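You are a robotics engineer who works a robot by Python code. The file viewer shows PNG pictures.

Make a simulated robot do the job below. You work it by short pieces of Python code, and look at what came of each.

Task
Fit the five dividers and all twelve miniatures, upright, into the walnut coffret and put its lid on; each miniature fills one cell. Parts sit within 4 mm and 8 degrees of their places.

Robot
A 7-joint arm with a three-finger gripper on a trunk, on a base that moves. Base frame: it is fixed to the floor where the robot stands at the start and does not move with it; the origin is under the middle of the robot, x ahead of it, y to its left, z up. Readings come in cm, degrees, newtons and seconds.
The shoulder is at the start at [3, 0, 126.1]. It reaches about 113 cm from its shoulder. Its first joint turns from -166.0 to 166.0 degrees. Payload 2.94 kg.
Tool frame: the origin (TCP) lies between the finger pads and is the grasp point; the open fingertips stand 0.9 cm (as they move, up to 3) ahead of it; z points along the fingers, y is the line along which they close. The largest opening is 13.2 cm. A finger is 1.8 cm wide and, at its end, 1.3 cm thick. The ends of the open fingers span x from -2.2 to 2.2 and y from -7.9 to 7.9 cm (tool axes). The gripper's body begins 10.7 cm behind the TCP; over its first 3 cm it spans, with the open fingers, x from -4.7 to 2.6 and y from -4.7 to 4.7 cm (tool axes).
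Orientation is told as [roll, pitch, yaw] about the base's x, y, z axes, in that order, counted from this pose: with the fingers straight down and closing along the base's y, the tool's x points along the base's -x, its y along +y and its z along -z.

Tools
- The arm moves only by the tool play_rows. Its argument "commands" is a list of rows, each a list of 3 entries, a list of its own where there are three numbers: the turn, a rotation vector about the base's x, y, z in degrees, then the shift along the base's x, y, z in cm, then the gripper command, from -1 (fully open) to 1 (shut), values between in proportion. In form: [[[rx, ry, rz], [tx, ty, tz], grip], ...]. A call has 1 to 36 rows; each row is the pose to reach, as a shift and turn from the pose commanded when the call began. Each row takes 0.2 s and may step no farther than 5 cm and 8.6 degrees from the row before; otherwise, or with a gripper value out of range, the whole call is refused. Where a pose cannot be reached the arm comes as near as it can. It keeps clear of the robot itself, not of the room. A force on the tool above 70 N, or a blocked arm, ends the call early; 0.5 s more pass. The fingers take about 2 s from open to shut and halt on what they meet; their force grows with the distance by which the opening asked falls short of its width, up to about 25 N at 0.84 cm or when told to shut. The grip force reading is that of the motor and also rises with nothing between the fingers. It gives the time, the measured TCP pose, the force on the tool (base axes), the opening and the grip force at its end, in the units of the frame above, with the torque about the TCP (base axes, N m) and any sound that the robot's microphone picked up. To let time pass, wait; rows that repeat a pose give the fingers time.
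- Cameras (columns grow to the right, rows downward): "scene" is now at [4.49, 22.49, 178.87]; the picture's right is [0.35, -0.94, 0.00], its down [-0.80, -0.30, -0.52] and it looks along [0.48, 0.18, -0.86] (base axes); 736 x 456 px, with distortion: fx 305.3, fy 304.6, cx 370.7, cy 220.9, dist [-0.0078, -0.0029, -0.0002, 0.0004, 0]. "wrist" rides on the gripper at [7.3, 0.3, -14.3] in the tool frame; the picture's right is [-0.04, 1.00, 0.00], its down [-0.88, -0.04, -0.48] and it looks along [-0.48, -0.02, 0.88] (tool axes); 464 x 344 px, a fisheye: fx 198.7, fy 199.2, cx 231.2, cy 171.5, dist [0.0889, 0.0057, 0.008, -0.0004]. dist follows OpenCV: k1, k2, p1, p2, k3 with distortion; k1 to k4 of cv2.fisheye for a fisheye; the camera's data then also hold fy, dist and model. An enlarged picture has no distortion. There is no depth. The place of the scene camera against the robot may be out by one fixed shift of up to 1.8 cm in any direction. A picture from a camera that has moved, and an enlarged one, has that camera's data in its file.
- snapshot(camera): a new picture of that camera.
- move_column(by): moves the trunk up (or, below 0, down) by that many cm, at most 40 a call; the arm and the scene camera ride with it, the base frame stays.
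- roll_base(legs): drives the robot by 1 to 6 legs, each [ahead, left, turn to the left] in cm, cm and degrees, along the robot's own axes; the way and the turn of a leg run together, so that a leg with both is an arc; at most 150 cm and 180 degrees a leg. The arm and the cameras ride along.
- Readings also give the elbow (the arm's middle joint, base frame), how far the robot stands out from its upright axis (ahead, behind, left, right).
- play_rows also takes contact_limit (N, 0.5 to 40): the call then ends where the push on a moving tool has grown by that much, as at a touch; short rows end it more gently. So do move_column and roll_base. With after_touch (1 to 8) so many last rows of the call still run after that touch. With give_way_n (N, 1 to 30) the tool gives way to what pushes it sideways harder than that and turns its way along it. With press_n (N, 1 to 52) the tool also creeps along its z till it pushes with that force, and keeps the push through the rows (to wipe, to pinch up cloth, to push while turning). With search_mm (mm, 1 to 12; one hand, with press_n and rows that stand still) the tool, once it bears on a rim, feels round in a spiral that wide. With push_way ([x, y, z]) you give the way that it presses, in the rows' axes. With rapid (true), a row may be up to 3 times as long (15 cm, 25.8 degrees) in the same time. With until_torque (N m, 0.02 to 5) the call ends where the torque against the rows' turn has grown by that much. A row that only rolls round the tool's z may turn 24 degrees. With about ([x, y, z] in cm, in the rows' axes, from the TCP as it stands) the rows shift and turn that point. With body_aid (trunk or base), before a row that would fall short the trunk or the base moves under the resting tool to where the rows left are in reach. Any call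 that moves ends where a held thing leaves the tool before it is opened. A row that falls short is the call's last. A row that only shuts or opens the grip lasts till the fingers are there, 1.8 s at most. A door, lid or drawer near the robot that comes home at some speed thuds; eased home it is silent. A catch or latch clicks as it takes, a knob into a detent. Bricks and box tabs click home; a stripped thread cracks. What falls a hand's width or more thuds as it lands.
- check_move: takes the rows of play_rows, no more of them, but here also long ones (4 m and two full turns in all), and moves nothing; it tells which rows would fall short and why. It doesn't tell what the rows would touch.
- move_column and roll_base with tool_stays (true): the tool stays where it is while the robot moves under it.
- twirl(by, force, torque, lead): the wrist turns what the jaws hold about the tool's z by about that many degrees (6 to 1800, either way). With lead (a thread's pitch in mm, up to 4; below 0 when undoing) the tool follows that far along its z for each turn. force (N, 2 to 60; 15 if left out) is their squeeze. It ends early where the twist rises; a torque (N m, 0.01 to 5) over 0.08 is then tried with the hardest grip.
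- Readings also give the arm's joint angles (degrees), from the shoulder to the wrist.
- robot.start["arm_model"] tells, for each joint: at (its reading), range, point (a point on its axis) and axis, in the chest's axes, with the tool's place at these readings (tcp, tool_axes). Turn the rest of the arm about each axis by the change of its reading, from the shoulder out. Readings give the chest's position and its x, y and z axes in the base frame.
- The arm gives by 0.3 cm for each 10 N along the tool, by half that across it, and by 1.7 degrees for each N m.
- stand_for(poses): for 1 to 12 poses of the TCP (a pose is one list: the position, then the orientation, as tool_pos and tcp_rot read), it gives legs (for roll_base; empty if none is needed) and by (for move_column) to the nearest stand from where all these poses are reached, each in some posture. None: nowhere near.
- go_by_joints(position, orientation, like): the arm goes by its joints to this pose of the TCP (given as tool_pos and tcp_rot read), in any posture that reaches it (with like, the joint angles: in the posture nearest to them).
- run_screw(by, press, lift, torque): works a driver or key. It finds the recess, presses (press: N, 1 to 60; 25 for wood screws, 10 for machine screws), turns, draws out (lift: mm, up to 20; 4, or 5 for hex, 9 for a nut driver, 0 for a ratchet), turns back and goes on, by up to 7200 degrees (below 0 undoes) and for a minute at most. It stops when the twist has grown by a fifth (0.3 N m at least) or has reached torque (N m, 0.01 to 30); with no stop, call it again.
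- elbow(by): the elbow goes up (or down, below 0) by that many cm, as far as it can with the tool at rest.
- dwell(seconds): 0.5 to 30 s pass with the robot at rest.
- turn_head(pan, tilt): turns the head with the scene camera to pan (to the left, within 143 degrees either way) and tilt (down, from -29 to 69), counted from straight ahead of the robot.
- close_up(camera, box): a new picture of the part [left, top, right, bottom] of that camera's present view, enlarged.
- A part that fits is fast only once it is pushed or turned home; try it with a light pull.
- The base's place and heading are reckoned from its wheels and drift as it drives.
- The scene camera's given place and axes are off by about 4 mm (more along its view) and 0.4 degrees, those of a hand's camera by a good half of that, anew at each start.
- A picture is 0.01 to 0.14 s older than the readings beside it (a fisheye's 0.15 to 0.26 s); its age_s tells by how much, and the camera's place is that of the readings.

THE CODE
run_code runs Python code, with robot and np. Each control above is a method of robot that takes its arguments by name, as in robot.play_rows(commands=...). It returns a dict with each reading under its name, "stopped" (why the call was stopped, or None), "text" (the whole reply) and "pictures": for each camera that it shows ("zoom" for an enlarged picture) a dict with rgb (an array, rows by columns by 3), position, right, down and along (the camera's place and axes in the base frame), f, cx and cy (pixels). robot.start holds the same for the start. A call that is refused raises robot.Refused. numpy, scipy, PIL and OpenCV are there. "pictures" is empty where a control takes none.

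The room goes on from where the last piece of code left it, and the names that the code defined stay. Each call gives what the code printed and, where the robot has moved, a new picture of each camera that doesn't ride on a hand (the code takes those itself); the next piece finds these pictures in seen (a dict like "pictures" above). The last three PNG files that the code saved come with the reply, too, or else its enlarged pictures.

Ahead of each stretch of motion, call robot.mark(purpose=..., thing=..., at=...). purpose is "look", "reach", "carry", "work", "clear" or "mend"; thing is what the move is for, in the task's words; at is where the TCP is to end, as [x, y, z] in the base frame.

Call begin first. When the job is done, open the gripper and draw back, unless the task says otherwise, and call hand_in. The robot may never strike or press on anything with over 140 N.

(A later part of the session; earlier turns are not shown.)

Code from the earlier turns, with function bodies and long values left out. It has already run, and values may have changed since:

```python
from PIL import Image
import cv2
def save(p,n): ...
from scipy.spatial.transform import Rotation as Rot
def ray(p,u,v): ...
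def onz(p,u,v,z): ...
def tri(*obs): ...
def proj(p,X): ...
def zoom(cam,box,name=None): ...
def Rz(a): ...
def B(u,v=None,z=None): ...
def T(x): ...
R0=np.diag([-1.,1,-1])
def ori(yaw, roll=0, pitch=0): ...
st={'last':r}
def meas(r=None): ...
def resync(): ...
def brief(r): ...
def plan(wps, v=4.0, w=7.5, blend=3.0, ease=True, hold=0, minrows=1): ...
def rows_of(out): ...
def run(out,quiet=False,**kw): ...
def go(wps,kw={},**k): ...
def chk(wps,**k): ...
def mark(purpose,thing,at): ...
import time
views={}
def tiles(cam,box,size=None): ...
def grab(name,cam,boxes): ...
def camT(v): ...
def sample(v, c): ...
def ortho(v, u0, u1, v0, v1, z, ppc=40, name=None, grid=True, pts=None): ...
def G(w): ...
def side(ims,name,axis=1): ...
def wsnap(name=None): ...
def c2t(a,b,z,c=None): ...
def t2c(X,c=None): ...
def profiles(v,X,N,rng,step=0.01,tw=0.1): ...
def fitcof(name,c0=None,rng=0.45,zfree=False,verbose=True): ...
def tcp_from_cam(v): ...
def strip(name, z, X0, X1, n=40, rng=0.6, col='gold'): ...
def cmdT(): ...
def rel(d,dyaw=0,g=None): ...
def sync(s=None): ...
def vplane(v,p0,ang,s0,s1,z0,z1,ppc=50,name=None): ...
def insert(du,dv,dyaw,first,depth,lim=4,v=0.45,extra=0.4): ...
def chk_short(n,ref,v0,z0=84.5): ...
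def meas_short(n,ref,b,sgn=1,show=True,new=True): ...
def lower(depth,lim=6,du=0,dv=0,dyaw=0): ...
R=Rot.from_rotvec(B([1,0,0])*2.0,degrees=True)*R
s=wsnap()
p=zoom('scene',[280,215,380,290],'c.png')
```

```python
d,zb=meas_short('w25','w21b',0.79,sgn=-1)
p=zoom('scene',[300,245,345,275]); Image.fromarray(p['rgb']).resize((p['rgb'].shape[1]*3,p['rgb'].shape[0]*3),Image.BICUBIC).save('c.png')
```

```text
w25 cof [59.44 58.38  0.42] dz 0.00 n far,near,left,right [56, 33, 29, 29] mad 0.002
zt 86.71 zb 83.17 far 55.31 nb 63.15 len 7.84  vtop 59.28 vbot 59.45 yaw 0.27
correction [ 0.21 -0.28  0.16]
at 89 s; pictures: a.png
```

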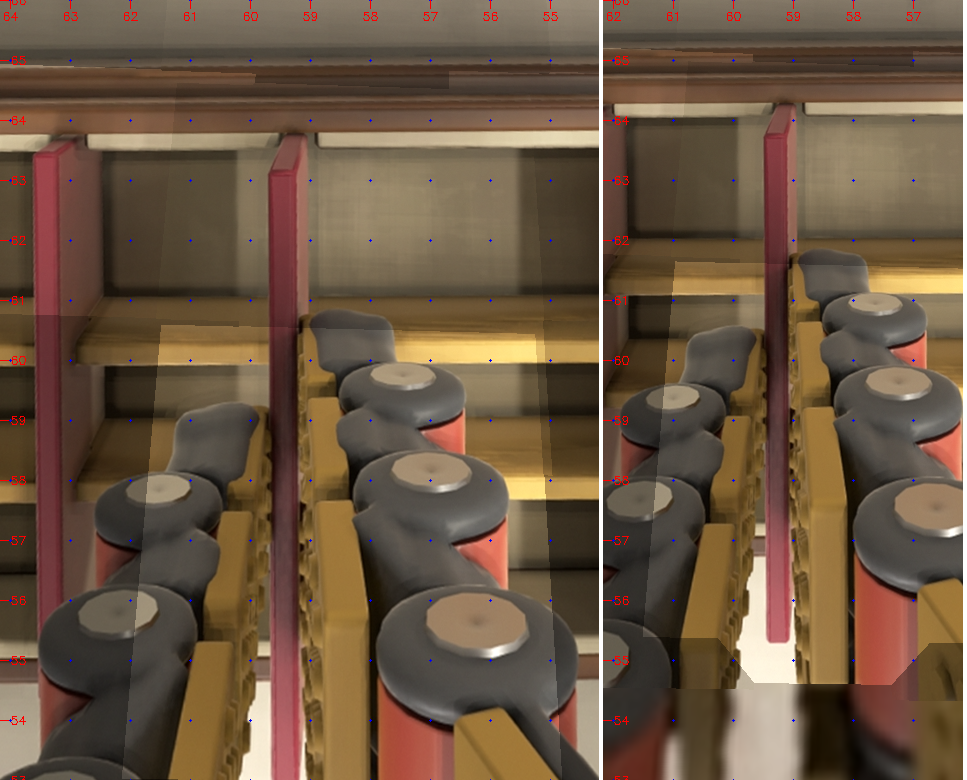

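```python
mark('mend','third short divider',[59.35,59.1,88.7])
r=go([rel([-0.13,-0.05,0.05],0)],v=0.3,hold=1)
mark('carry','third short divider',[59.35,59.1,86.6])
r=lower(2.15,lim=5)
s=wsnap(); print(tcp_from_cam(s))
p=zoom('scene',[280,215,380,290],'c.png')
```

```text
t 90.0 T [59.36 59.19 88.6 ] rpy [  -1.7    0.3 -179.4] err [0.07 0.01 0.03] F [ 1.79 -0.34  0.1 ] M [-0.02 -0.1   0.01] gap 0.39 gf 23.3 q [-16.0, 16.9, 46.1, 99.8, 4.5, 15.8, -152.7]   ["joints allow a turn about the tool's z of: [330.0, -20.0]"]
t 92.4 T [59.18 59.25 86.6 ] rpy [  -1.6    0.1 -179.4] err [-0.11  0.06  0.63] F [ 0.33 -0.55 -0.2 ] M [-0.03  0.   -0.01] gap 0.39 gf 23.3 q [-16.0, 19.2, 47.1, 98.2, 5.3, 14.3, -153.5] STOP stopped in row 9: the force on the tool changed by as much as was asked; the commanded pose now lies on the row's line, as far along as the tool got ["joints allow a turn about the tool's z of: [330.0, -20.0]", "stopped in row 9: the force on the tool changed by as much as was asked; the commanded pose now lies on the row's line, as far along as the tool got"]
cam T [ 66.53  58.57 101.  ] in tool [  7.37   0.35 -14.4 ]
(array([59.31, 59.17, 86.66]), array([  -1.51,    0.14, -179.31]))
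at 92 s; pictures: scene, c.png
```

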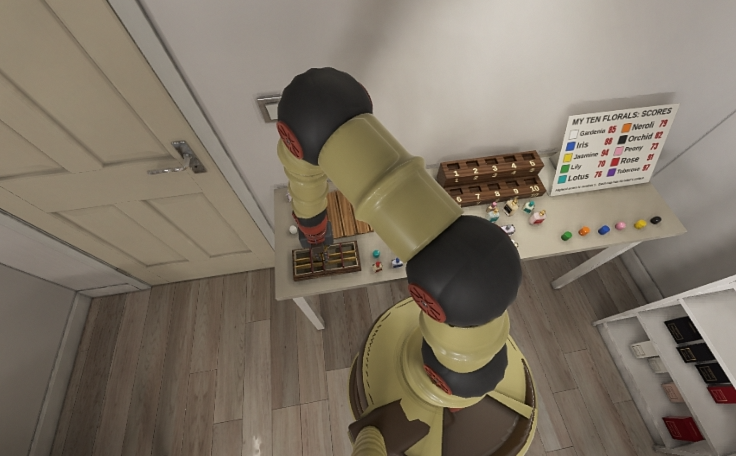

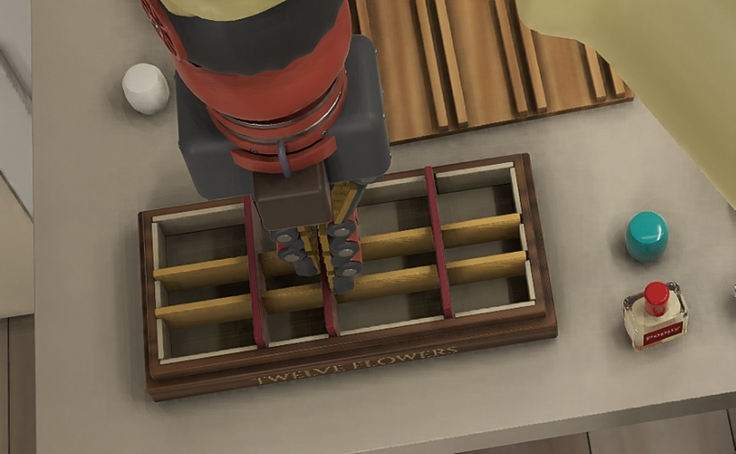

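```python
grab('w26','wrist',[[110,50,370,200]]); fitcof('w26')
def otri(*obs):
    A=np.zeros((3,3));b=np.zeros(3);L=[]
    for n,u,v,z in obs:
        o,_=camT(views[n]); d=np.array([u,v,z])-o; d/=np.linalg.norm(d); M=np.eye(3)-np.outer(d,d); A+=M;b+=M@o;L.append((o,M))
    x=np.linalg.solve(A,b); return x,np.array([np.linalg.norm(M@(x-o)) for o,M in L])
print('tulip cap top',otri(('w9',81.2,26.4,84.5),('w21',81.05,26.1,84.3)))
side([ortho(n,68,84,60,70,85.5,ppc=45) for n in ['w1','w2','w18']],'a.png')
side([ortho(n,68,84,60,70,80.2,ppc=45) for n in ['w1','w2','w18']],'b.png');
```

```text
w26 cof [59.32 58.45  0.57] dz 0.00 n far,near,left,right [56, 34, 29, 29] mad 0.009
tulip cap top (array([80.88, 26.69, 84.9 ]), array([0.03, 0.03]))
at 92 s; pictures: a.png, b.png
```

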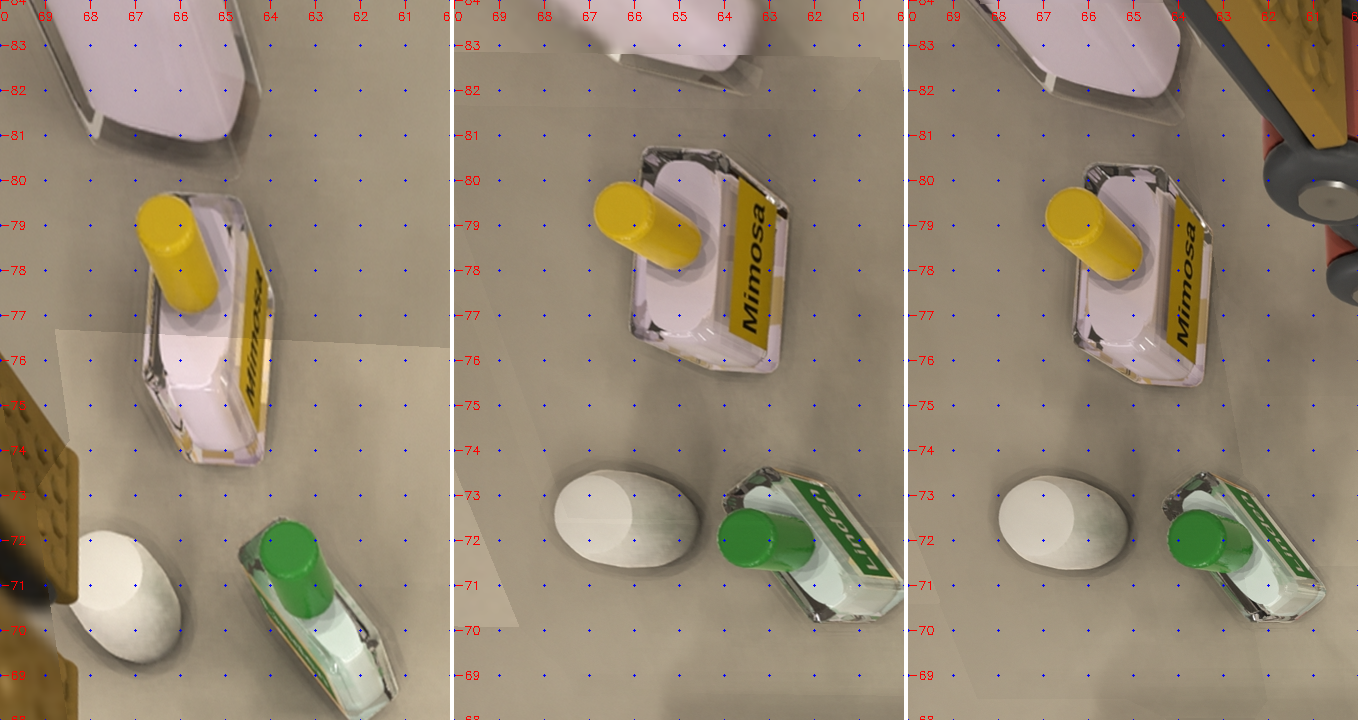

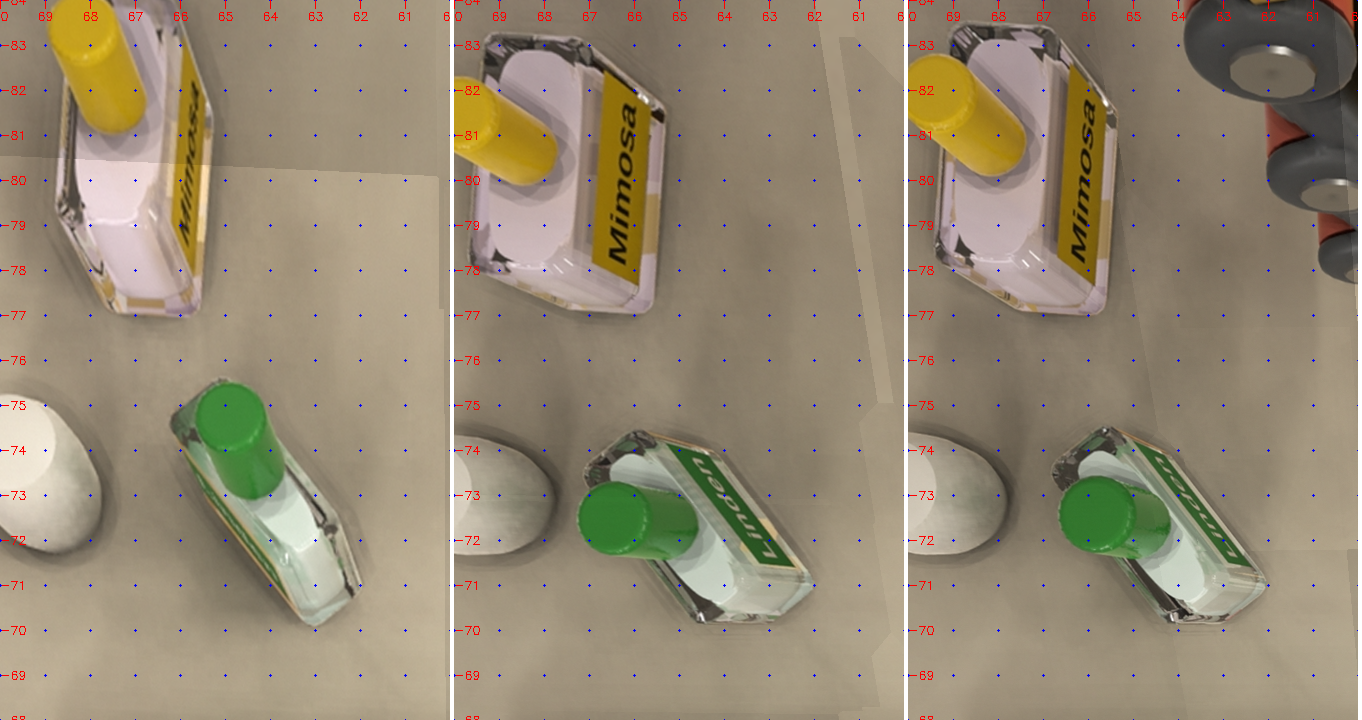

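```python
from scipy.spatial import ConvexHull
from scipy.ndimage import map_coordinates
from scipy.optimize import minimize
ZT=80.2
# mini: u,v,yaw (of the thin axis; the long axis is at yaw+90),w,d,h(body),H(total),r(cap)
def mini_pts(p,z0=ZT,tilt=(0,0),ch=0.17):
    u,v,yaw,w,d,h,H,r=p[:8]
    pl=[]
    for sa in(1,-1):
        for sb in(1,-1):
            for zz,sz in((0,1),(h,-1)):
                a,b=sa*d/2,sb*w/2
                pl+=[(a,b-sb*ch,zz+sz*ch*.6),(a-sa*ch,b,zz+sz*ch*.6),(a-sa*ch*.3,b-sb*ch*.3,zz+sz*ch*.6),(a-sa*ch*.6,b-sb*ch,zz),(a-sa*ch,b-sb*ch*.6,zz)]
    t=np.linspace(0,2*np.pi,24,endpoint=False)
    cap=np.vstack([np.c_[rr*np.cos(t),rr*np.sin(t),np.full(24,zz)] for zz,rr in((h+0.05,r),(H-0.06,r),(H,r-0.06))])
    Rm=Rot.from_rotvec([tilt[0],tilt[1],0],degrees=True).as_matrix()@Rz(yaw); o=np.array([u,v,z0])
    return np.array(pl)@Rm.T+o,cap@Rm.T+o
class Patch:
    def __init__(s,n,p,z0=ZT,ppc=60,pad=1.0):
        s.n=n; s.o,_=camT(views[n]); s.z=z0; s.ppc=ppc
        b,c=mini_pts(p,z0); q=s.g(np.vstack([b,c])); s.u0,s.v0=q.min(0)-pad; s.u1,s.v1=q.max(0)+pad
        s.im=ortho(n,s.u0,s.u1,s.v0,s.v1,z0,ppc=ppc,grid=False)
        f=cv2.GaussianBlur(np.log(s.im.astype(np.float32)+25),(0,0),1.3)
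        s.gx=cv2.Sobel(f,cv2.CV_32F,1,0)/8; s.gy=cv2.Sobel(f,cv2.CV_32F,0,1)/8
        s.J=np.stack([(s.gx**2).sum(2),(s.gx*s.gy).sum(2),(s.gy**2).sum(2)])
    def g(s,X): return (s.o+(X-s.o)*((s.z-s.o[2])/(X[:,2]-s.o[2]))[:,None])[:,:2]
    def px(s,X): q=s.g(X); return np.c_[(s.v1-q[:,1])*s.ppc,(s.u1-q[:,0])*s.ppc]
    def edge(s,P,N):
        j=[map_coordinates(s.J[k],[P[:,1],P[:,0]],order=1,mode='nearest') for k in range(3)]
        return np.sqrt(np.maximum(j[0]*N[:,0]**2+2*j[1]*N[:,0]*N[:,1]+j[2]*N[:,1]**2,0))
def outline(q,n):
    h=q[ConvexHull(q).vertices]; h=np.vstack([h,h[:1]]); d=np.diff(h,axis=0); L=np.linalg.norm(d,axis=1); c=np.r_[0,np.cumsum(L)]
    t=(np.arange(n)+.5)/n*c[-1]; i=np.searchsorted(c,t)-1
    return h[i]+d[i]*((t-c[i])/L[i])[:,None],np.c_[d[i,1],-d[i,0]]/L[i][:,None],h
def mscore(pa,p,z0=ZT,tilt=(0,0),sh=(0,0),capw=1.0):
    b,c=mini_pts(p,z0,tilt); sh=np.r_[sh,0]; qb,qc=pa.px(b+sh),pa.px(c+sh)
    P,N,_=outline(qb,160); Pc,Nc,hc=outline(qc,70)
    eq=ConvexHull(qc).equations; vis=(P@eq[:,:2].T+eq[:,2]).max(1)>2
    if getattr(pa,'mask',None) is not None:
        vis=vis&(map_coordinates(pa.mask,[P[:,1],P[:,0]],order=0,mode='nearest')==0)
    sat=lambda e,k:e/(e+k)
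    sb=sat(pa.edge(P,N),0.025)-0.4*sat(pa.edge(P+N*4.5,N),0.025)-0.3*sat(pa.edge(P+N*8,N),0.025)
    return sb[vis].sum()/160+capw*0.6*sat(pa.edge(Pc,Nc),0.1).mean()
def cem(f,x0,sig,it=22,n=60,seed=0):
    rg=np.random.default_rng(seed); m=np.array(x0,float); s=np.array(sig,float); best=(f(m),m.copy())
    for k in range(it):
        X=m+s*rg.standard_normal((n,len(m))); X[0]=best[1]; y=np.array([f(x) for x in X]); i=np.argsort(-y)[:max(6,n//7)]
        if y[i[0]]>=best[0]: best=(y[i[0]],X[i[0]].copy())
        s=0.55*s+0.45*np.sqrt(((X[i]-m)**2).mean(0)); m=X[i].mean(0)
    return best[1],best[0]
def draw(pa,p,z0=ZT,tilt=(0,0),sh=(0,0)):
    im=pa.im.copy(); b,c=mini_pts(p,z0,tilt); sh=np.r_[sh,0]
    for X,col in((b,(255,0,0)),(c,(0,255,255))):
        P,_,_=outline(pa.px(X+sh),60 if X is b else 24)
        for q in P: cv2.circle(im,(int(round(q[0]*8)),int(round(q[1]*8))),8,col,-1,cv2.LINE_AA,3)
    return im
def fitmini(ns,p0,sig=(0.15,0.15,3,0.15,0.12,0.15,0.15,0.02),name=None,it=25,n=70):
    pas=[Patch(k,p0) for k in ns]; m=len(ns)
    def f(x): return sum(mscore(pa,x[:8],sh=x[8+2*i:10+2*i]) for i,pa in enumerate(pas))/m-0.4*(x[8:]**2).sum()/m
    x,sc=cem(f,np.r_[p0,np.zeros(2*m)],np.r_[sig,np.full(2*m,0.04 if m>1 else 0)],it=it,n=n)
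    print(ns,x[:8],'score %.2f'%sc,x[8:])
    return x[:8],side([draw(pa,x[:8],sh=x[8+2*i:10+2*i]) for i,pa in enumerate(pas)],name)
MINI={}
t0=time.time()
MINI['Mimosa'],i1=fitmini(['w1','w2','w18'],[79.35,66.45,-4,4.65,2.1,3.0,5.1,0.65],name='a.png')
MINI['Linden'],i2=fitmini(['w1','w2','w18'],[72.1,63.75,38,3.9,1.5,3.0,5.1,0.65],name='b.png')
MINI['Linden'],i2=fitmini(['w1','w2','w18'],[72.1,63.75,-52,3.9,1.5,3.0,5.1,0.65],name='b.png')
print(time.time()-t0)
```

```text
['w1', 'w2', 'w18'] [79.41 66.5  -9.44  4.07  2.31  3.11  4.97  0.65] score 0.40 [-0.09 -0.01  0.04  0.01 -0.04  0.03]
['w1', 'w2', 'w18'] [72.07 63.76 44.55  3.79  1.48  3.    4.88  0.66] score 0.40 [-0.03 -0.05  0.02 -0.    0.01  0.03]
['w1', 'w2', 'w18'] [ 72.04  63.71 -51.64   3.9    1.57   3.09   5.02   0.65] score 0.75 [-0.07 -0.03  0.04 -0.02  0.03  0.03]
63.024728298187256
at 92 s; pictures: a.png, b.png
```

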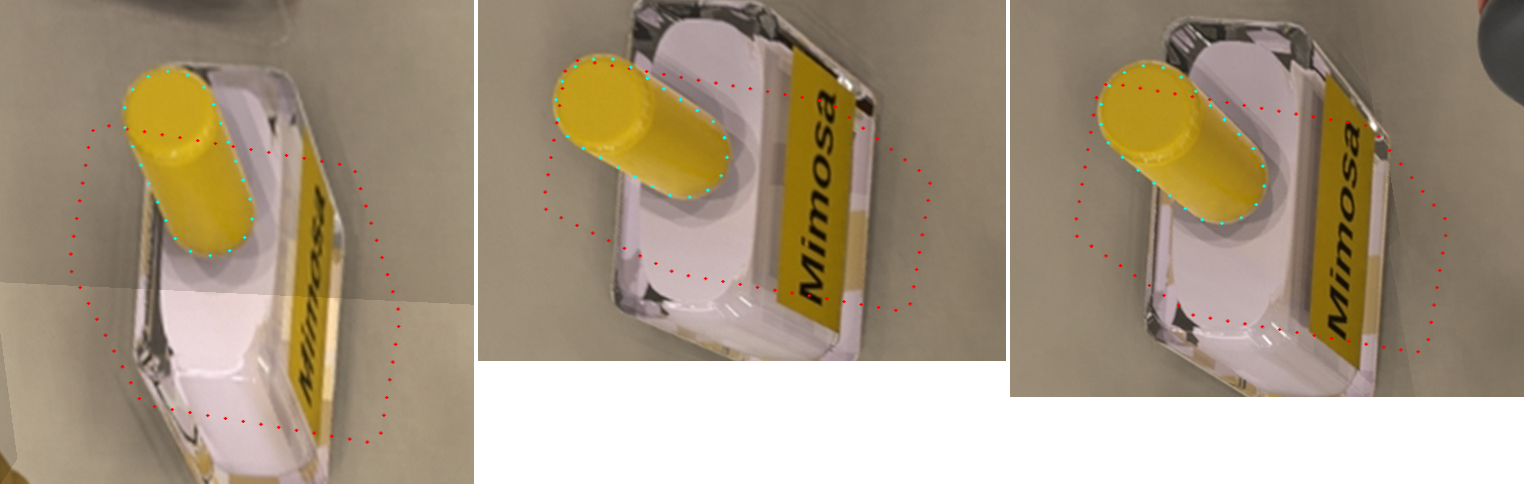

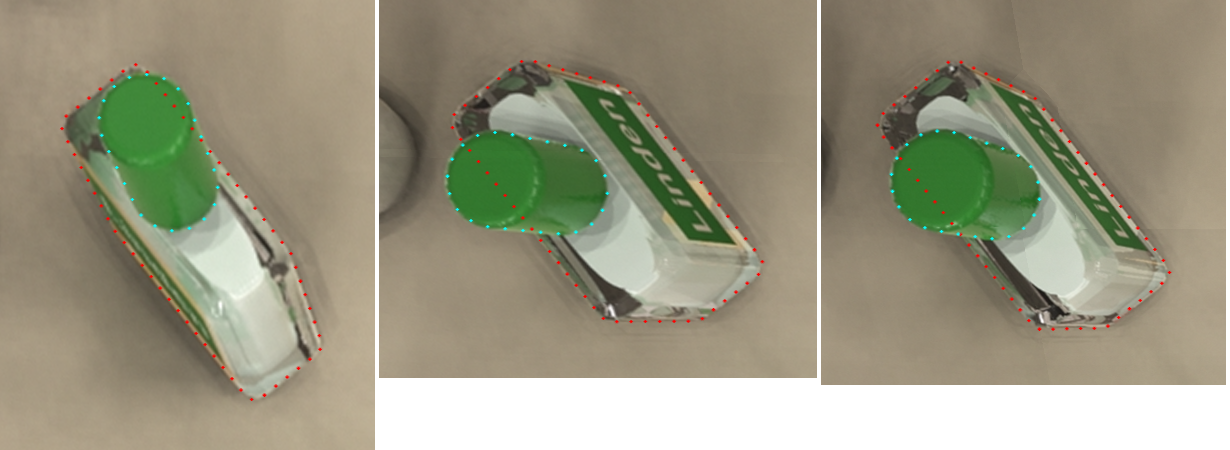

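```python
MINI['Mimosa'],i1=fitmini(['w2','w18'],[79.35,66.45,86,4.7,2.1,3.08,5.02,0.65],sig=(0.12,0.12,2,0.1,0.1,0.08,0.08,0),it=18,n=50)
MINI['Tulip'],i2=fitmini(['w9','w21'],[80.9,26.7,25,4.7,2.1,3.08,4.9,0.65],sig=(0.12,0.12,3,0.25,0.2,0.1,0.1,0),it=22,n=60)
side([i1,i2],'a.png',0)
side([ortho('w1',48,62,26,46,80.2,ppc=40),ortho('w10',48,62,30,46,80.2,ppc=40)],'b.png')
ortho('s21',50,76,28,72,80.2,ppc=25,name='c.png');
```

```text
['w2', 'w18'] [79.35 66.44 86.45  4.67  2.1   3.19  5.03  0.65] score 0.75 [ 0.05 -0.01  0.    0.04]
['w9', 'w21'] [80.91 26.7  23.09  4.65  2.64  2.81  4.76  0.65] score 0.73 [-0.05  0.01  0.02 -0.1 ]
at 92 s; pictures: a.png, b.png, c.png
```

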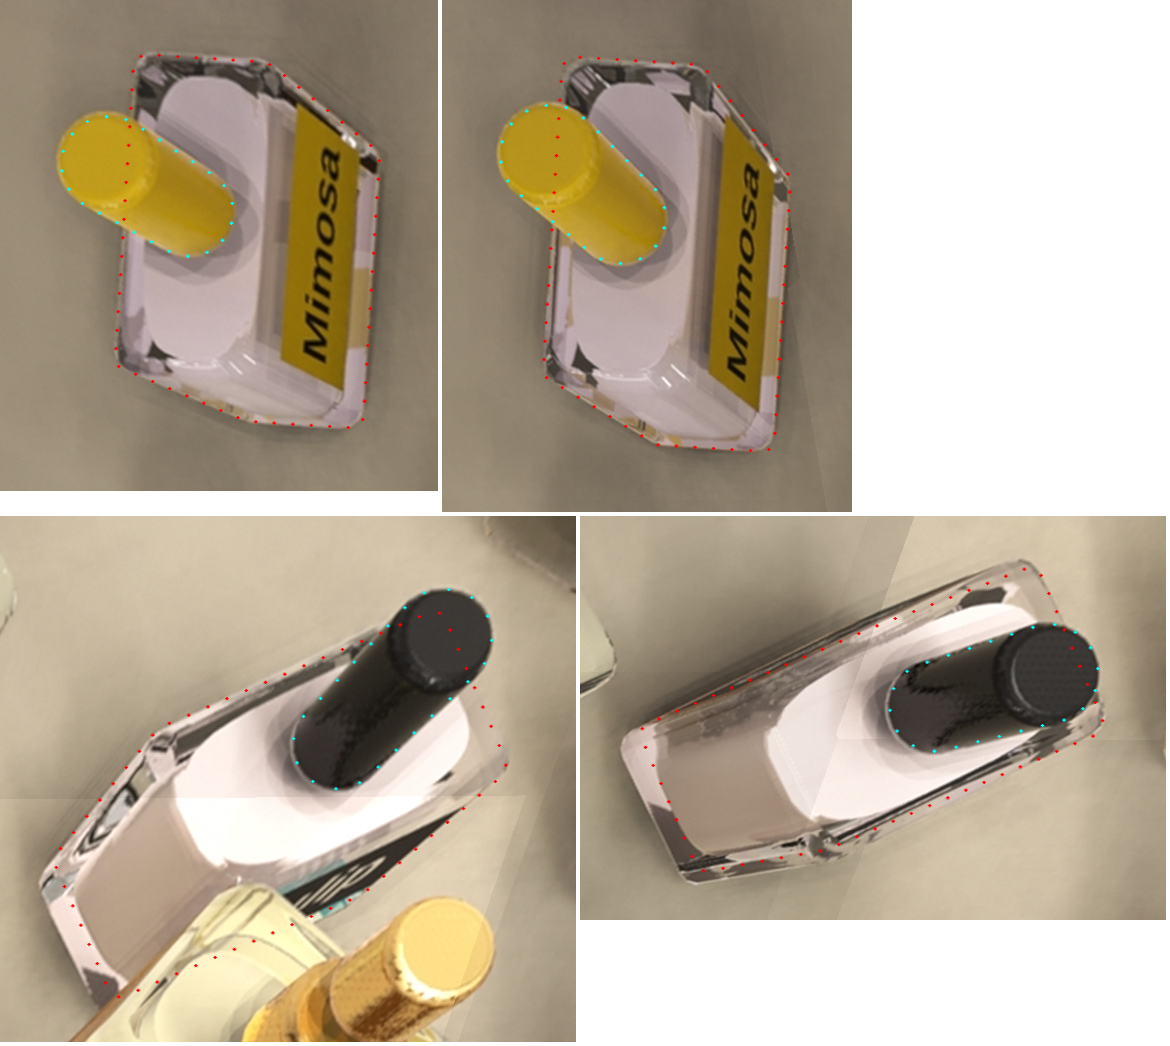

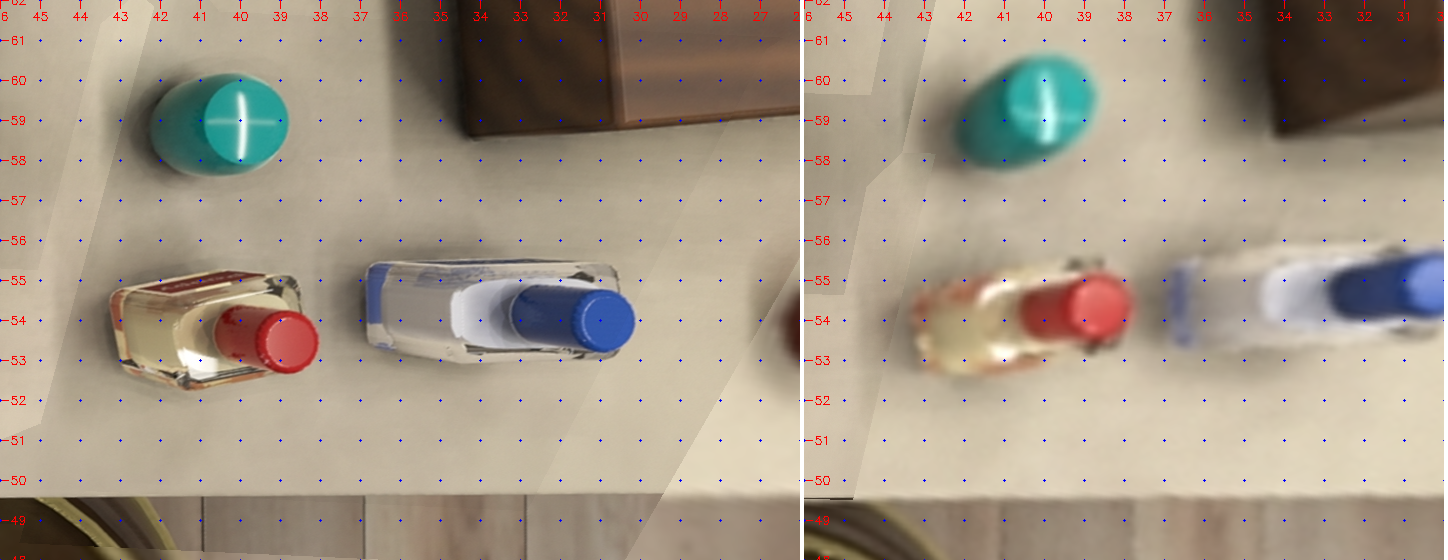

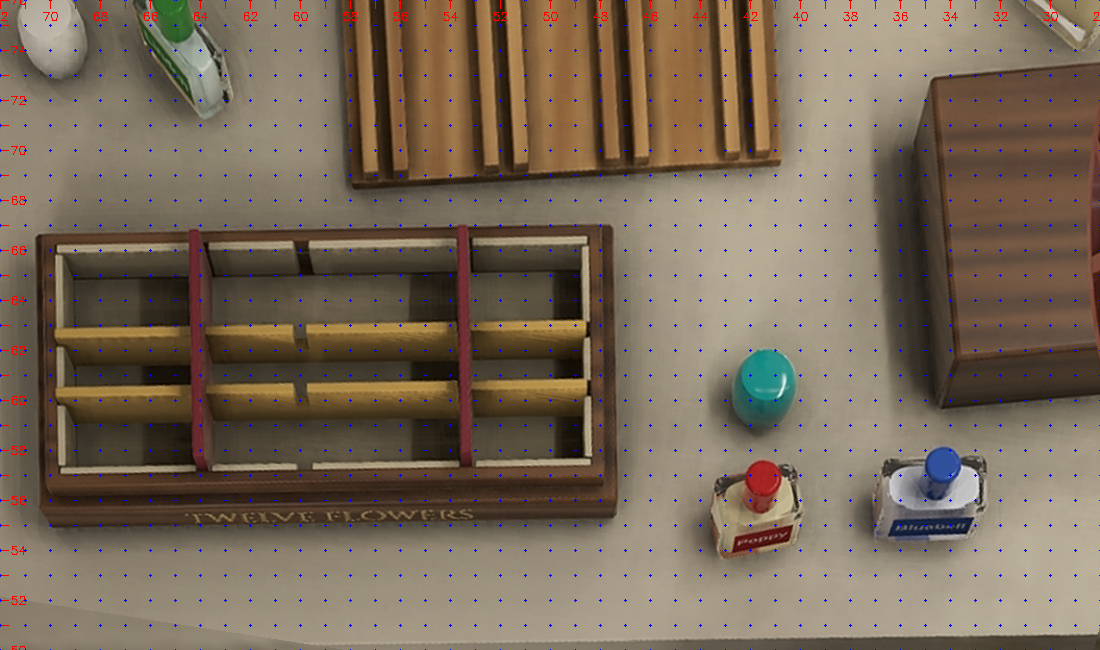

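```python
print(sync(views['w26']['full']))
COF=np.array([59.38,58.4,0.5])
mark('clear','third short divider',[59.3,59.2,91])
r=go([rel([0,0,0.1],0,G(1.1))])
p0=T(st['P']); m=MINI['Linden']
mark('reach','Linden miniature',[m[0],m[1],86.7])
r=go([([p0[0],p0[1],91.5],None,None),([m[0],m[1],91.5],ori(128.4),G(2.7)),([m[0],m[1],88.6],ori(128.4),None)],v=2.6,w=7,blend=1.5,hold=1)
grab('m1a','wrist',[[170,70,290,190]]); print(tcp_from_cam(views['m1a']))
x,im=fitmini(['m1a'],m,sig=(0.12,0.12,1.5,0,0,0,0,0),name='a.png',it=12,n=40)
p=zoom('scene',[280,200,380,290],'c.png')
```

```text
(array([59.27, 59.2 , 86.64]), array([  -1.54,    0.13, -179.34]))
t 93.2 T [59.18 59.25 86.68] rpy [  -2.     0.2 -179.3] err [-0.09  0.05 -0.06] F [-0.12  0.26  0.6 ] M [ 0.02 -0.02  0.01] gap 1.07 gf 0.5 q [-15.9, 18.8, 47.4, 98.4, 6.8, 14.0, -155.1]   ["joints allow a turn about the tool's z of: [330.0, -20.0]"]
t 96.6 T [71.82 63.63 88.81] rpy [ -0.4   0.  128.4] err [-0.22 -0.09  0.21] F [0.33 0.31 0.8 ] M [-0.02  0.02 -0.01] gap 2.75 gf 0.1 q [-13.6, 30.8, 37.3, 82.3, 0.1, 28.9, -98.6]   ["joints allow a turn about the tool's z of: [270.0, -70.0]"]
(array([72.02, 63.47, 88.73]), array([ -0.36,   0.05, 128.51]))
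['m1a'] [ 72.13  63.88 -51.75   3.9    1.57   3.09   5.02   0.65] score 0.68 [0. 0.]
at 97 s; pictures: scene, a.png, c.png
```

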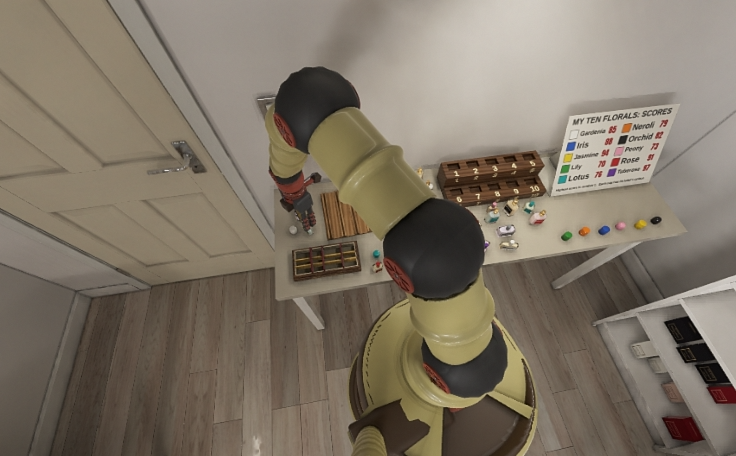

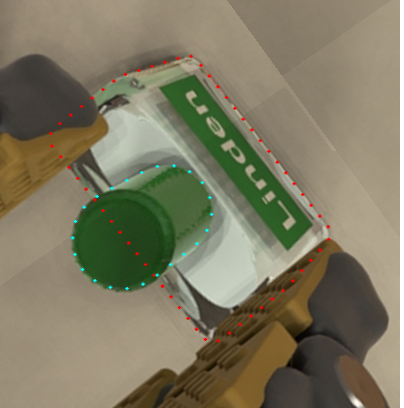

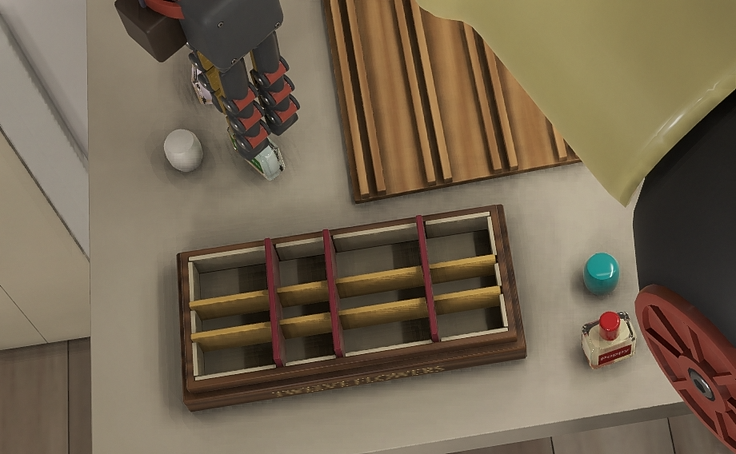

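```python
def to_cap(n,m,ztip=None,dyaw=None,fx=-0.1,fy=-0.03):
    P,e=tcp_from_cam(views[n]); Rt=Rot.from_euler('xyz',e,degrees=True).as_matrix()@R0
    F=P+Rt@np.array([fx,fy,2.0]); d=np.r_[m[:2]-F[:2],(ZT+m[6]-1.3+2.7 if ztip is None else ztip+2.7)-P[2]]
    return d
d=to_cap('m1a',x); print(d)
r=go([rel([d[0],d[1],-0.5]),rel(d)],v=1.2,blend=0.2,hold=1,kw=dict(contact_limit=5))
assert not r['stopped']
grab('m1b','wrist',[[185,90,265,170]]); print(tcp_from_cam(views['m1b']))
x2,i1=fitmini(['m1b'],x,sig=(0.1,0.1,1.0,0,0,0,0,0),it=12,n=40); print(to_cap('m1b',x2))
Image.fromarray(i1).save('a.png')
```

```text
[ 0.14  0.3  -2.1 ]
t 98.0 T [71.94 63.88 86.7 ] rpy [ -0.3   0.  128.4] err [-0.24 -0.14  0.2 ] F [ 0.27  0.43 -0.6 ] M [0.   0.   0.03] gap 2.75 gf 0.1 q [-13.8, 33.2, 37.7, 80.8, 0.1, 27.7, -98.5]   ["joints allow a turn about the tool's z of: [270.0, -70.0]"]
(array([71.98, 63.8 , 86.65]), array([ -0.17,   0.07, 128.46]))
['m1b'] [ 72.06  63.85 -52.18   3.9    1.57   3.09   5.02   0.65] score 0.67 [0. 0.]
[ 0.11 -0.05 -0.03]
at 98 s; pictures: scene, a.png
```

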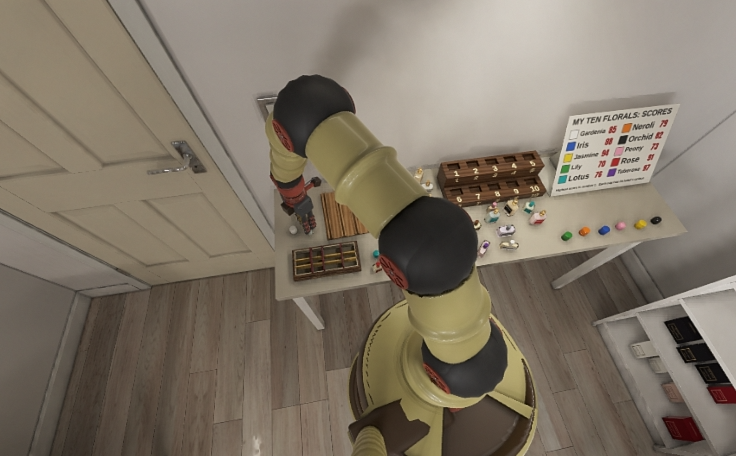

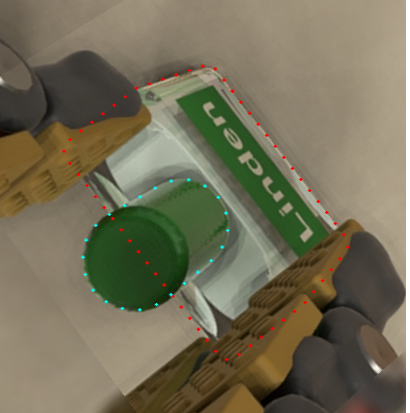

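```python
r=go([rel([0.07,-0.03,0],0,G(0.5))],hold=3)
grab('m1c','wrist',[[185,90,265,170]]); print(tcp_from_cam(views['m1c']))
def handview(n,name=None,box=(190,100,262,172),sc=1.4):
    # fixed pinhole view of the grip, in camera axes
    v=views[n]; xs=np.linspace(-0.2,0.16,560); ys=np.linspace(-0.36,0.0,560)
    c=np.stack(np.broadcast_arrays(xs[None,:],ys[:,None],1.0),-1)
    im=sample(v,c)
    if name: Image.fromarray(im).save(name)
    return im
side([handview('m1b'),handview('m1c')],'a.png');
```

```text
t 99.5 T [71.98 63.92 86.67] rpy [ -0.3   0.  128.4] err [-0.27 -0.06  0.17] F [-0.4   0.36 -0.4 ] M [-0.01  0.01 -0.02] gap 1.26 gf 18.4 q [-13.8, 33.4, 37.6, 80.6, 0.0, 27.8, -98.4]   ['mean force: [0.05, 0.13, 0.04]', "joints allow a turn about the tool's z of: [270.0, -70.0]"]
(array([72.01, 63.84, 86.64]), array([ -0.07,   0.03, 128.44]))
at 100 s; pictures: scene, a.png
```

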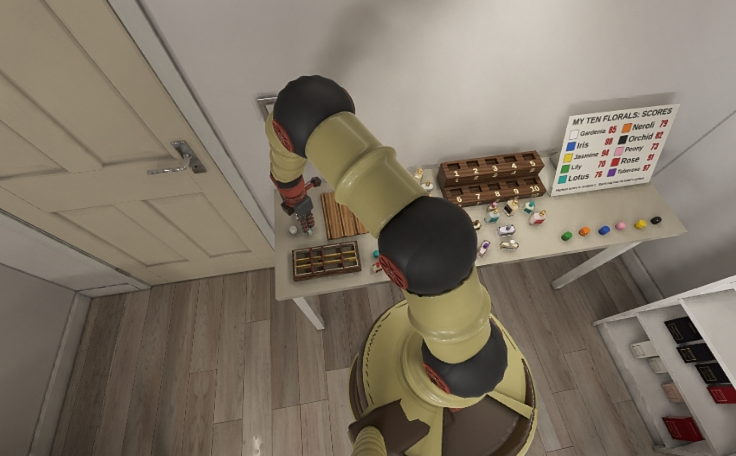

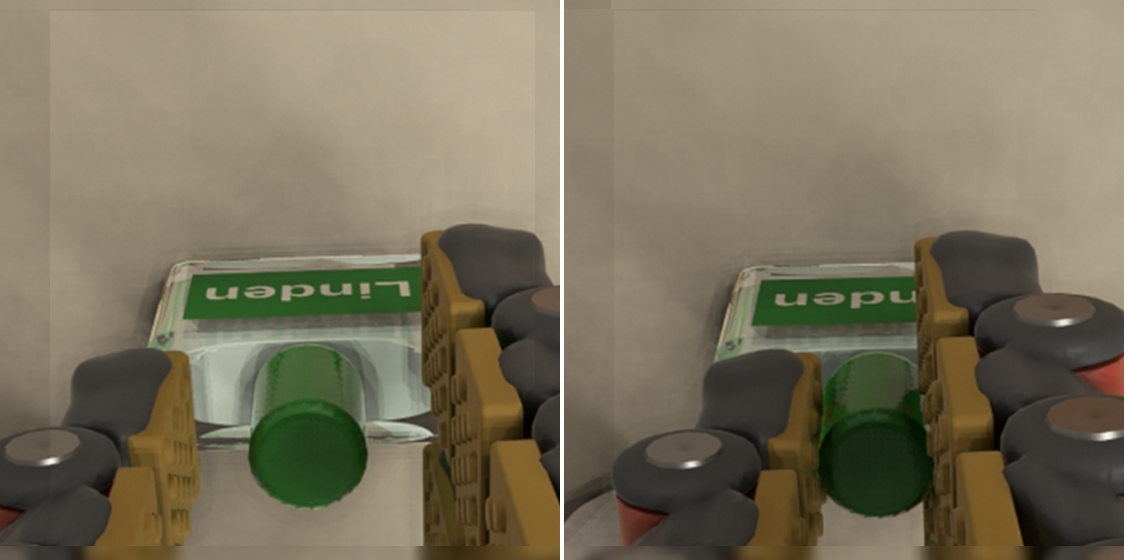

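```python
FM=np.zeros((560,560),np.uint8)
cv2.fillPoly(FM,[np.array([(132,365),(160,343),(260,345),(262,560),(0,560),(0,450),(130,425)]),np.array([(345,232),(378,222),(475,228),(485,288),(560,288),(560,560),(358,560)])],1)
def add_mask(pa):
    o,M=camT(views[pa.n]); h,w=pa.im.shape[:2]
    X=np.stack(np.broadcast_arrays((pa.u1-np.arange(h)/pa.ppc)[:,None],(pa.v1-np.arange(w)/pa.ppc)[None,:],pa.z),-1); c=(X-o)@M
    pa.mask=cv2.remap(FM,((c[...,0]/c[...,2]+0.2)/0.36*559).astype(np.float32),((c[...,1]/c[...,2]+0.36)/0.36*559).astype(np.float32),cv2.INTER_NEAREST,borderMode=cv2.BORDER_REPLICATE)
def fit_held(n,p0,sig=(0.07,0.07,1.2)):
    pa=Patch(n,p0); add_mask(pa)
    x,sc=cem(lambda x:mscore(pa,np.r_[x,p0[3:]],capw=0.5),p0[:3],sig,it=16,n=50); p=np.r_[x,p0[3:]]
    P,e=tcp_from_cam(views[n]); Rt=Rot.from_euler('xyz',e,degrees=True).as_matrix()@R0
    print('held',x,'score %.2f'%sc,'cap in tool',Rt.T@(np.r_[x[:2],ZT+p[6]-0.6]-P),'rel yaw %.1f'%((x[2]-e[2]+90)%180-90))
    return p,draw(pa,p)
ROWS=dict(near=-2.84,mid=-0.32,far=2.52); COLS={1:7.325,2:2.70,3:-2.325,4:-7.74}
hand={}
def set_hand(n,p,z0=ZT):
    o,M=camT(views[n]); P,e=tcp_from_cam(views[n])
    hand.update(view=n,p=p,c=M.T@(np.r_[p[:2],z0]-o),R=M.T@Rz(p[2]),dz=P[2]-z0,relyaw=(p[2]-e[2]+90)%180-90,
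       off=(Rz(-e[2])@(np.r_[p[:2],z0]-P))[:2])
def label_shift(n):
    a=handview(hand['view']); b=handview(n); p=hand['p']
    # label region of the face that looks at the camera
    R=hand['R']; c=hand['c']; s=-np.sign(R[:,0]@c)
    q=np.array([[s*p[4]/2,sb*p[3]*0.44,zz] for sb,zz in((-1,0.55),(1,0.55),(1,2.6),(-1,2.6))])@R.T+c
    px=np.c_[(q[:,0]/q[:,2]+0.2)/0.36*559,(q[:,1]/q[:,2]+0.36)/0.36*559]
    m=np.zeros((560,560),np.uint8); cv2.fillPoly(m,[px.astype(np.int32)],1); m[cv2.dilate(FM,np.ones((5,5)))>0]=0
    f=lambda im:cv2.GaussianBlur(np.log(im.astype(np.float32).mean(2)+10),(0,0),1.2)
    A,Bm=f(a),f(b); A=A-cv2.GaussianBlur(A,(0,0),5); Bm=Bm-cv2.GaussianBlur(Bm,(0,0),5)
    ys,xs=np.nonzero(m); ta=A[ys,xs]; ta=(ta-ta.mean())/ta.std(); xc,yc=xs.mean(),ys.mean()
    def ncc(x):
        tb=map_coordinates(Bm,[ys+x[1]+np.radians(x[2])*(xs-xc),xs+x[0]],order=1,mode='nearest'); return (ta*(tb-tb.mean())).mean()/tb.std()
    g=[(ncc((dx,dy,0)),dx,dy) for dx in range(-20,21,2) for dy in range(-20,21,2)]; _,dx,dy=max(g)
    r_=minimize(lambda x:-ncc(x),[dx,dy,0],method='Nelder-Mead',options=dict(initial_simplex=np.array([dx,dy,0])+np.vstack([np.zeros(3),np.eye(3)])))
    return r_.x,-r_.fun,a,b
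def hover_check(n,row,col,boxes=([150,45,330,190],),name='a.png',new=True,adj=(0,0)):
    if new: grab(n,'wrist',list(boxes))
    c=fitcof(n); o,M=camT(views[n]); sh,q,a,b=label_shift(n)
    X=o+M@hand['c']; Rm=M@hand['R']; yaw=np.degrees(np.arctan2(-Rm[0,1],Rm[1,1])); tilt=np.degrees([Rm[0,2],Rm[1,2]])
    # a shift of the label is taken as a tilt about the cap
    k=np.linalg.norm(hand['c'])*0.36/559*0.93; P,e=tcp_from_cam(views[n]); Rt=Rot.from_euler('xyz',e,degrees=True).as_matrix()@R0
    dl=Rt@np.array([-sh[1]*k/1.0,sh[0]*k,0])*1.5; X2=X+dl; dy=-sh[2]/0.95
    tgt=c2t(ROWS[row]+adj[0],COLS[col]+adj[1],0,c); d=np.r_[tgt[:2]-X2[:2],(c[2]-(yaw+dy)+90)%180-90]
    print('label shift px',sh,'ncc %.2f'%q,'bottom',X2,'lean',tilt,'correction',d)
    if name:
        z=83.75; ppc=55; u0,u1,v0,v1=tgt[0]-4.5,tgt[0]+4.5,tgt[1]-5.5,tgt[1]+5.5
        im=ortho(n,u0,u1,v0,v1,z,ppc=ppc); p=hand['p']
        def poly(C,yw,hd,hw,zz,colr):
            Q=np.array([[sa*hd,sb*hw,0] for sa,sb in((1,1),(1,-1),(-1,-1),(-1,1))])@Rz(yw).T+np.r_[C[:2],zz]
            Q=o+(Q-o)*((z-o[2])/(Q[:,2]-o[2]))[:,None]
            cv2.polylines(im,[(np.c_[(v1-Q[:,1]),(u1-Q[:,0])]*ppc*8).astype(np.int32)],True,colr,1,cv2.LINE_AA,3)
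        poly(X2,yaw+dy,p[4]/2,p[3]/2,X2[2],(255,0,0))
        poly(tgt,c[2],dict(near=2.445,mid=1.89,far=3.085)[row]/2,{1:5.08,2:3.47,3:5.88,4:4.25}[col]/2,83.75,(0,255,0))
        side([im,side([a[190:440,80:480],b[190:440,80:480]],None,0)],name)
    return d,X2[2]
def carry(name,row,col,zc,yaw_t=None,via=None,v=3.5):
    tgt=c2t(ROWS[row],COLS[col],0); yaw=(COF[2] if yaw_t is None else yaw_t+COF[2])-hand['relyaw']
    off=Rz(yaw)[:2,:2]@hand['off']; q=tgt[:2]-off; p0=T(st['P']); dz=hand['dz']
    mark('carry',name+' miniature',[q[0],q[1],81.15+dz])
    wps=[([p0[0],p0[1],zc+dz],None,None)]+(via or [])+[([q[0],q[1],max(88.0,min(zc,89))+dz],ori(yaw),None),([q[0],q[1],85.1+dz],ori(yaw),None)]
    return go(wps,v=v,w=7.5,blend=1.3,hold=2)
p,im=fit_held('m1c',x2); set_hand('m1c',p); Image.fromarray(im).save('b.png')
r=carry('Linden','mid',4,87.5,v=3)
d,zb=hover_check('m1d','mid',4)
```

```text
held [ 71.97  63.92 -52.38] score 0.30 cap in tool [-0.09 -0.02  2.02] rel yaw -0.8
t 104.4 T [58.6  50.64 91.63] rpy [-0.4  0.   1.4] err [-0.44 -0.04  0.09] F [ 0.29  0.21 -0.8 ] M [-0.01 -0.02 -0.02] gap 1.26 gf 17.6 q [-7.2, 9.8, 46.5, 107.0, -1.2, 16.6, 23.2]   ['mean force: [0.44, 0.3, -0.21]', "joints allow a turn about the tool's z of: [150.0, -190.0]"]
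m1d cof [59.32 58.15  0.71] dz 0.00 n far,near,left,right [36, 56, 29, 16] mad 0.020
label shift px [0.03 0.03 0.07] ncc 0.99 bottom [58.91 50.45 85.18] lean [-0.07  0.24] correction [ 0.19 -0.05  0.18]
at 104 s; pictures: scene, b.png, a.png
```

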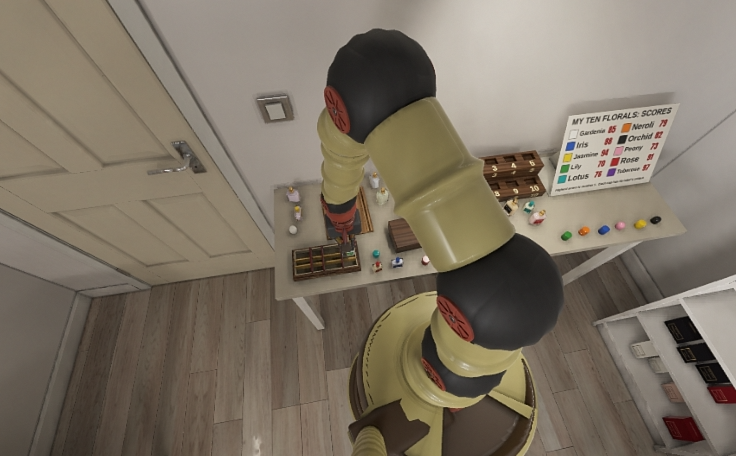

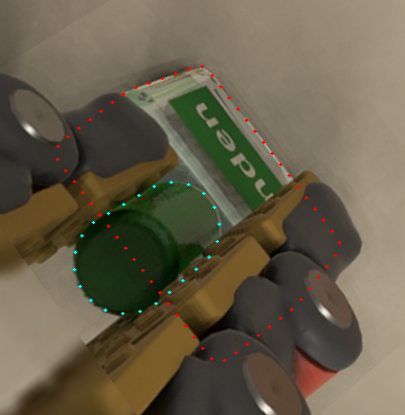

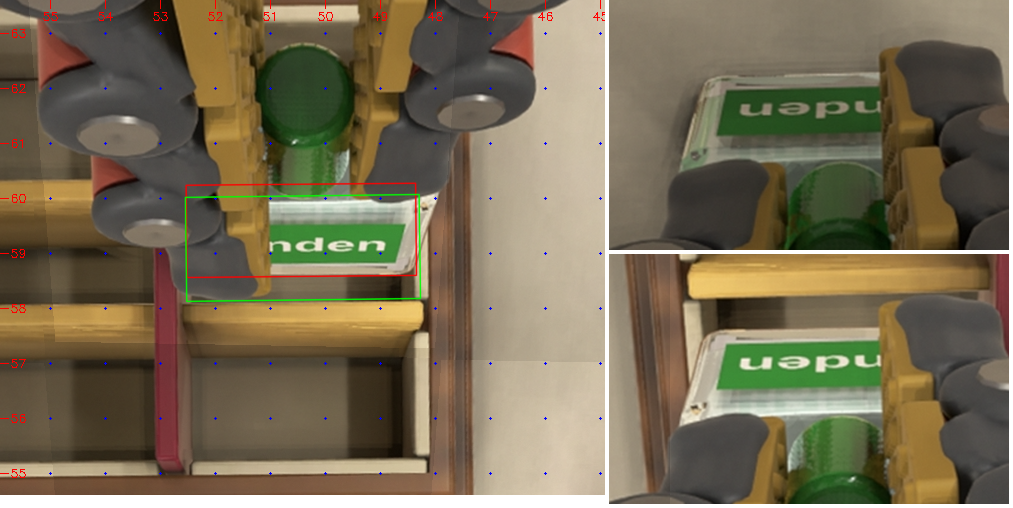

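```python
def correct(d,dz=-0.3): return go([rel([d[0],d[1],dz],d[2])],v=0.35,hold=1)
def lower_m(zb,lim=3.5,du=0,dv=0):
    depth=zb-81.15
    last=plan([rel([du,dv,0],0)],ease=False)[-1]
    ds=[0.25,0.6]
    while ds[-1]<depth-0.95: ds.append(ds[-1]+0.45)
    ds+=[x for x in np.arange(depth-0.45,depth+0.5,0.18) if x>ds[-1]+0.08]
    return run(np.vstack([last+np.array([0,0,-d,0,0,0,0]) for d in ds]),contact_limit=lim)
r=correct(d)
d,zb=hover_check('m1e','mid',4,name=None)
if max(abs(d[:2]))<0.1:
    r=lower_m(zb,du=d[0]/2,dv=d[1]/2)
    d,zb=hover_check('m1f','mid',4)
    p=zoom('scene',[280,215,380,290],'c.png')
```

```text
t 105.3 T [58.97 50.59 91.35] rpy [-0.4  0.   1.4] err [-0.26 -0.04  0.11] F [ 0.15 -0.16 -0.8 ] M [ 0.01 -0.    0.  ] gap 1.26 gf 17.1 q [-7.2, 10.4, 46.5, 106.4, -1.2, 16.6, 23.2]   ["joints allow a turn about the tool's z of: [150.0, -190.0]"]
m1e cof [59.41 58.2   0.6 ] dz 0.00 n far,near,left,right [37, 56, 29, 16] mad 0.012
label shift px [ 0.01 -0.02  0.08] ncc 0.99 bottom [59.19 50.55 85.  ] lean [-0.1   0.24] correction [-0.01 -0.1   0.11]
t 108.6 T [58.99 50.54 87.41] rpy [-0.4  0.   1.4] err [-0.23 -0.04  0.48] F [-0.14 -0.38  0.  ] M [ 0.    0.   -0.01] gap 1.26 gf 17.3 q [-7.1, 14.8, 48.7, 103.6, -1.6, 12.8, 23.4] STOP stopped in row 14: the force on the tool changed by as much as was asked; the commanded pose now lies on the row's line, as far along as the tool got ["joints allow a turn about the tool's z of: [150.0, -190.0]", "stopped in row 14: the force on the tool changed by as much as was asked; the commanded pose now lies on the row's line, as far along as the tool got"]
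m1f cof [59.4  58.31  0.69] dz 0.00 n far,near,left,right [37, 56, 29, 15] mad 0.020
label shift px [0.02 0.65 0.06] ncc 0.36 bottom [59.23 50.5  81.28] lean [-0.09  0.3 ] correction [-0.06  0.07  0.14]
at 109 s; pictures: scene, a.png, c.png
```

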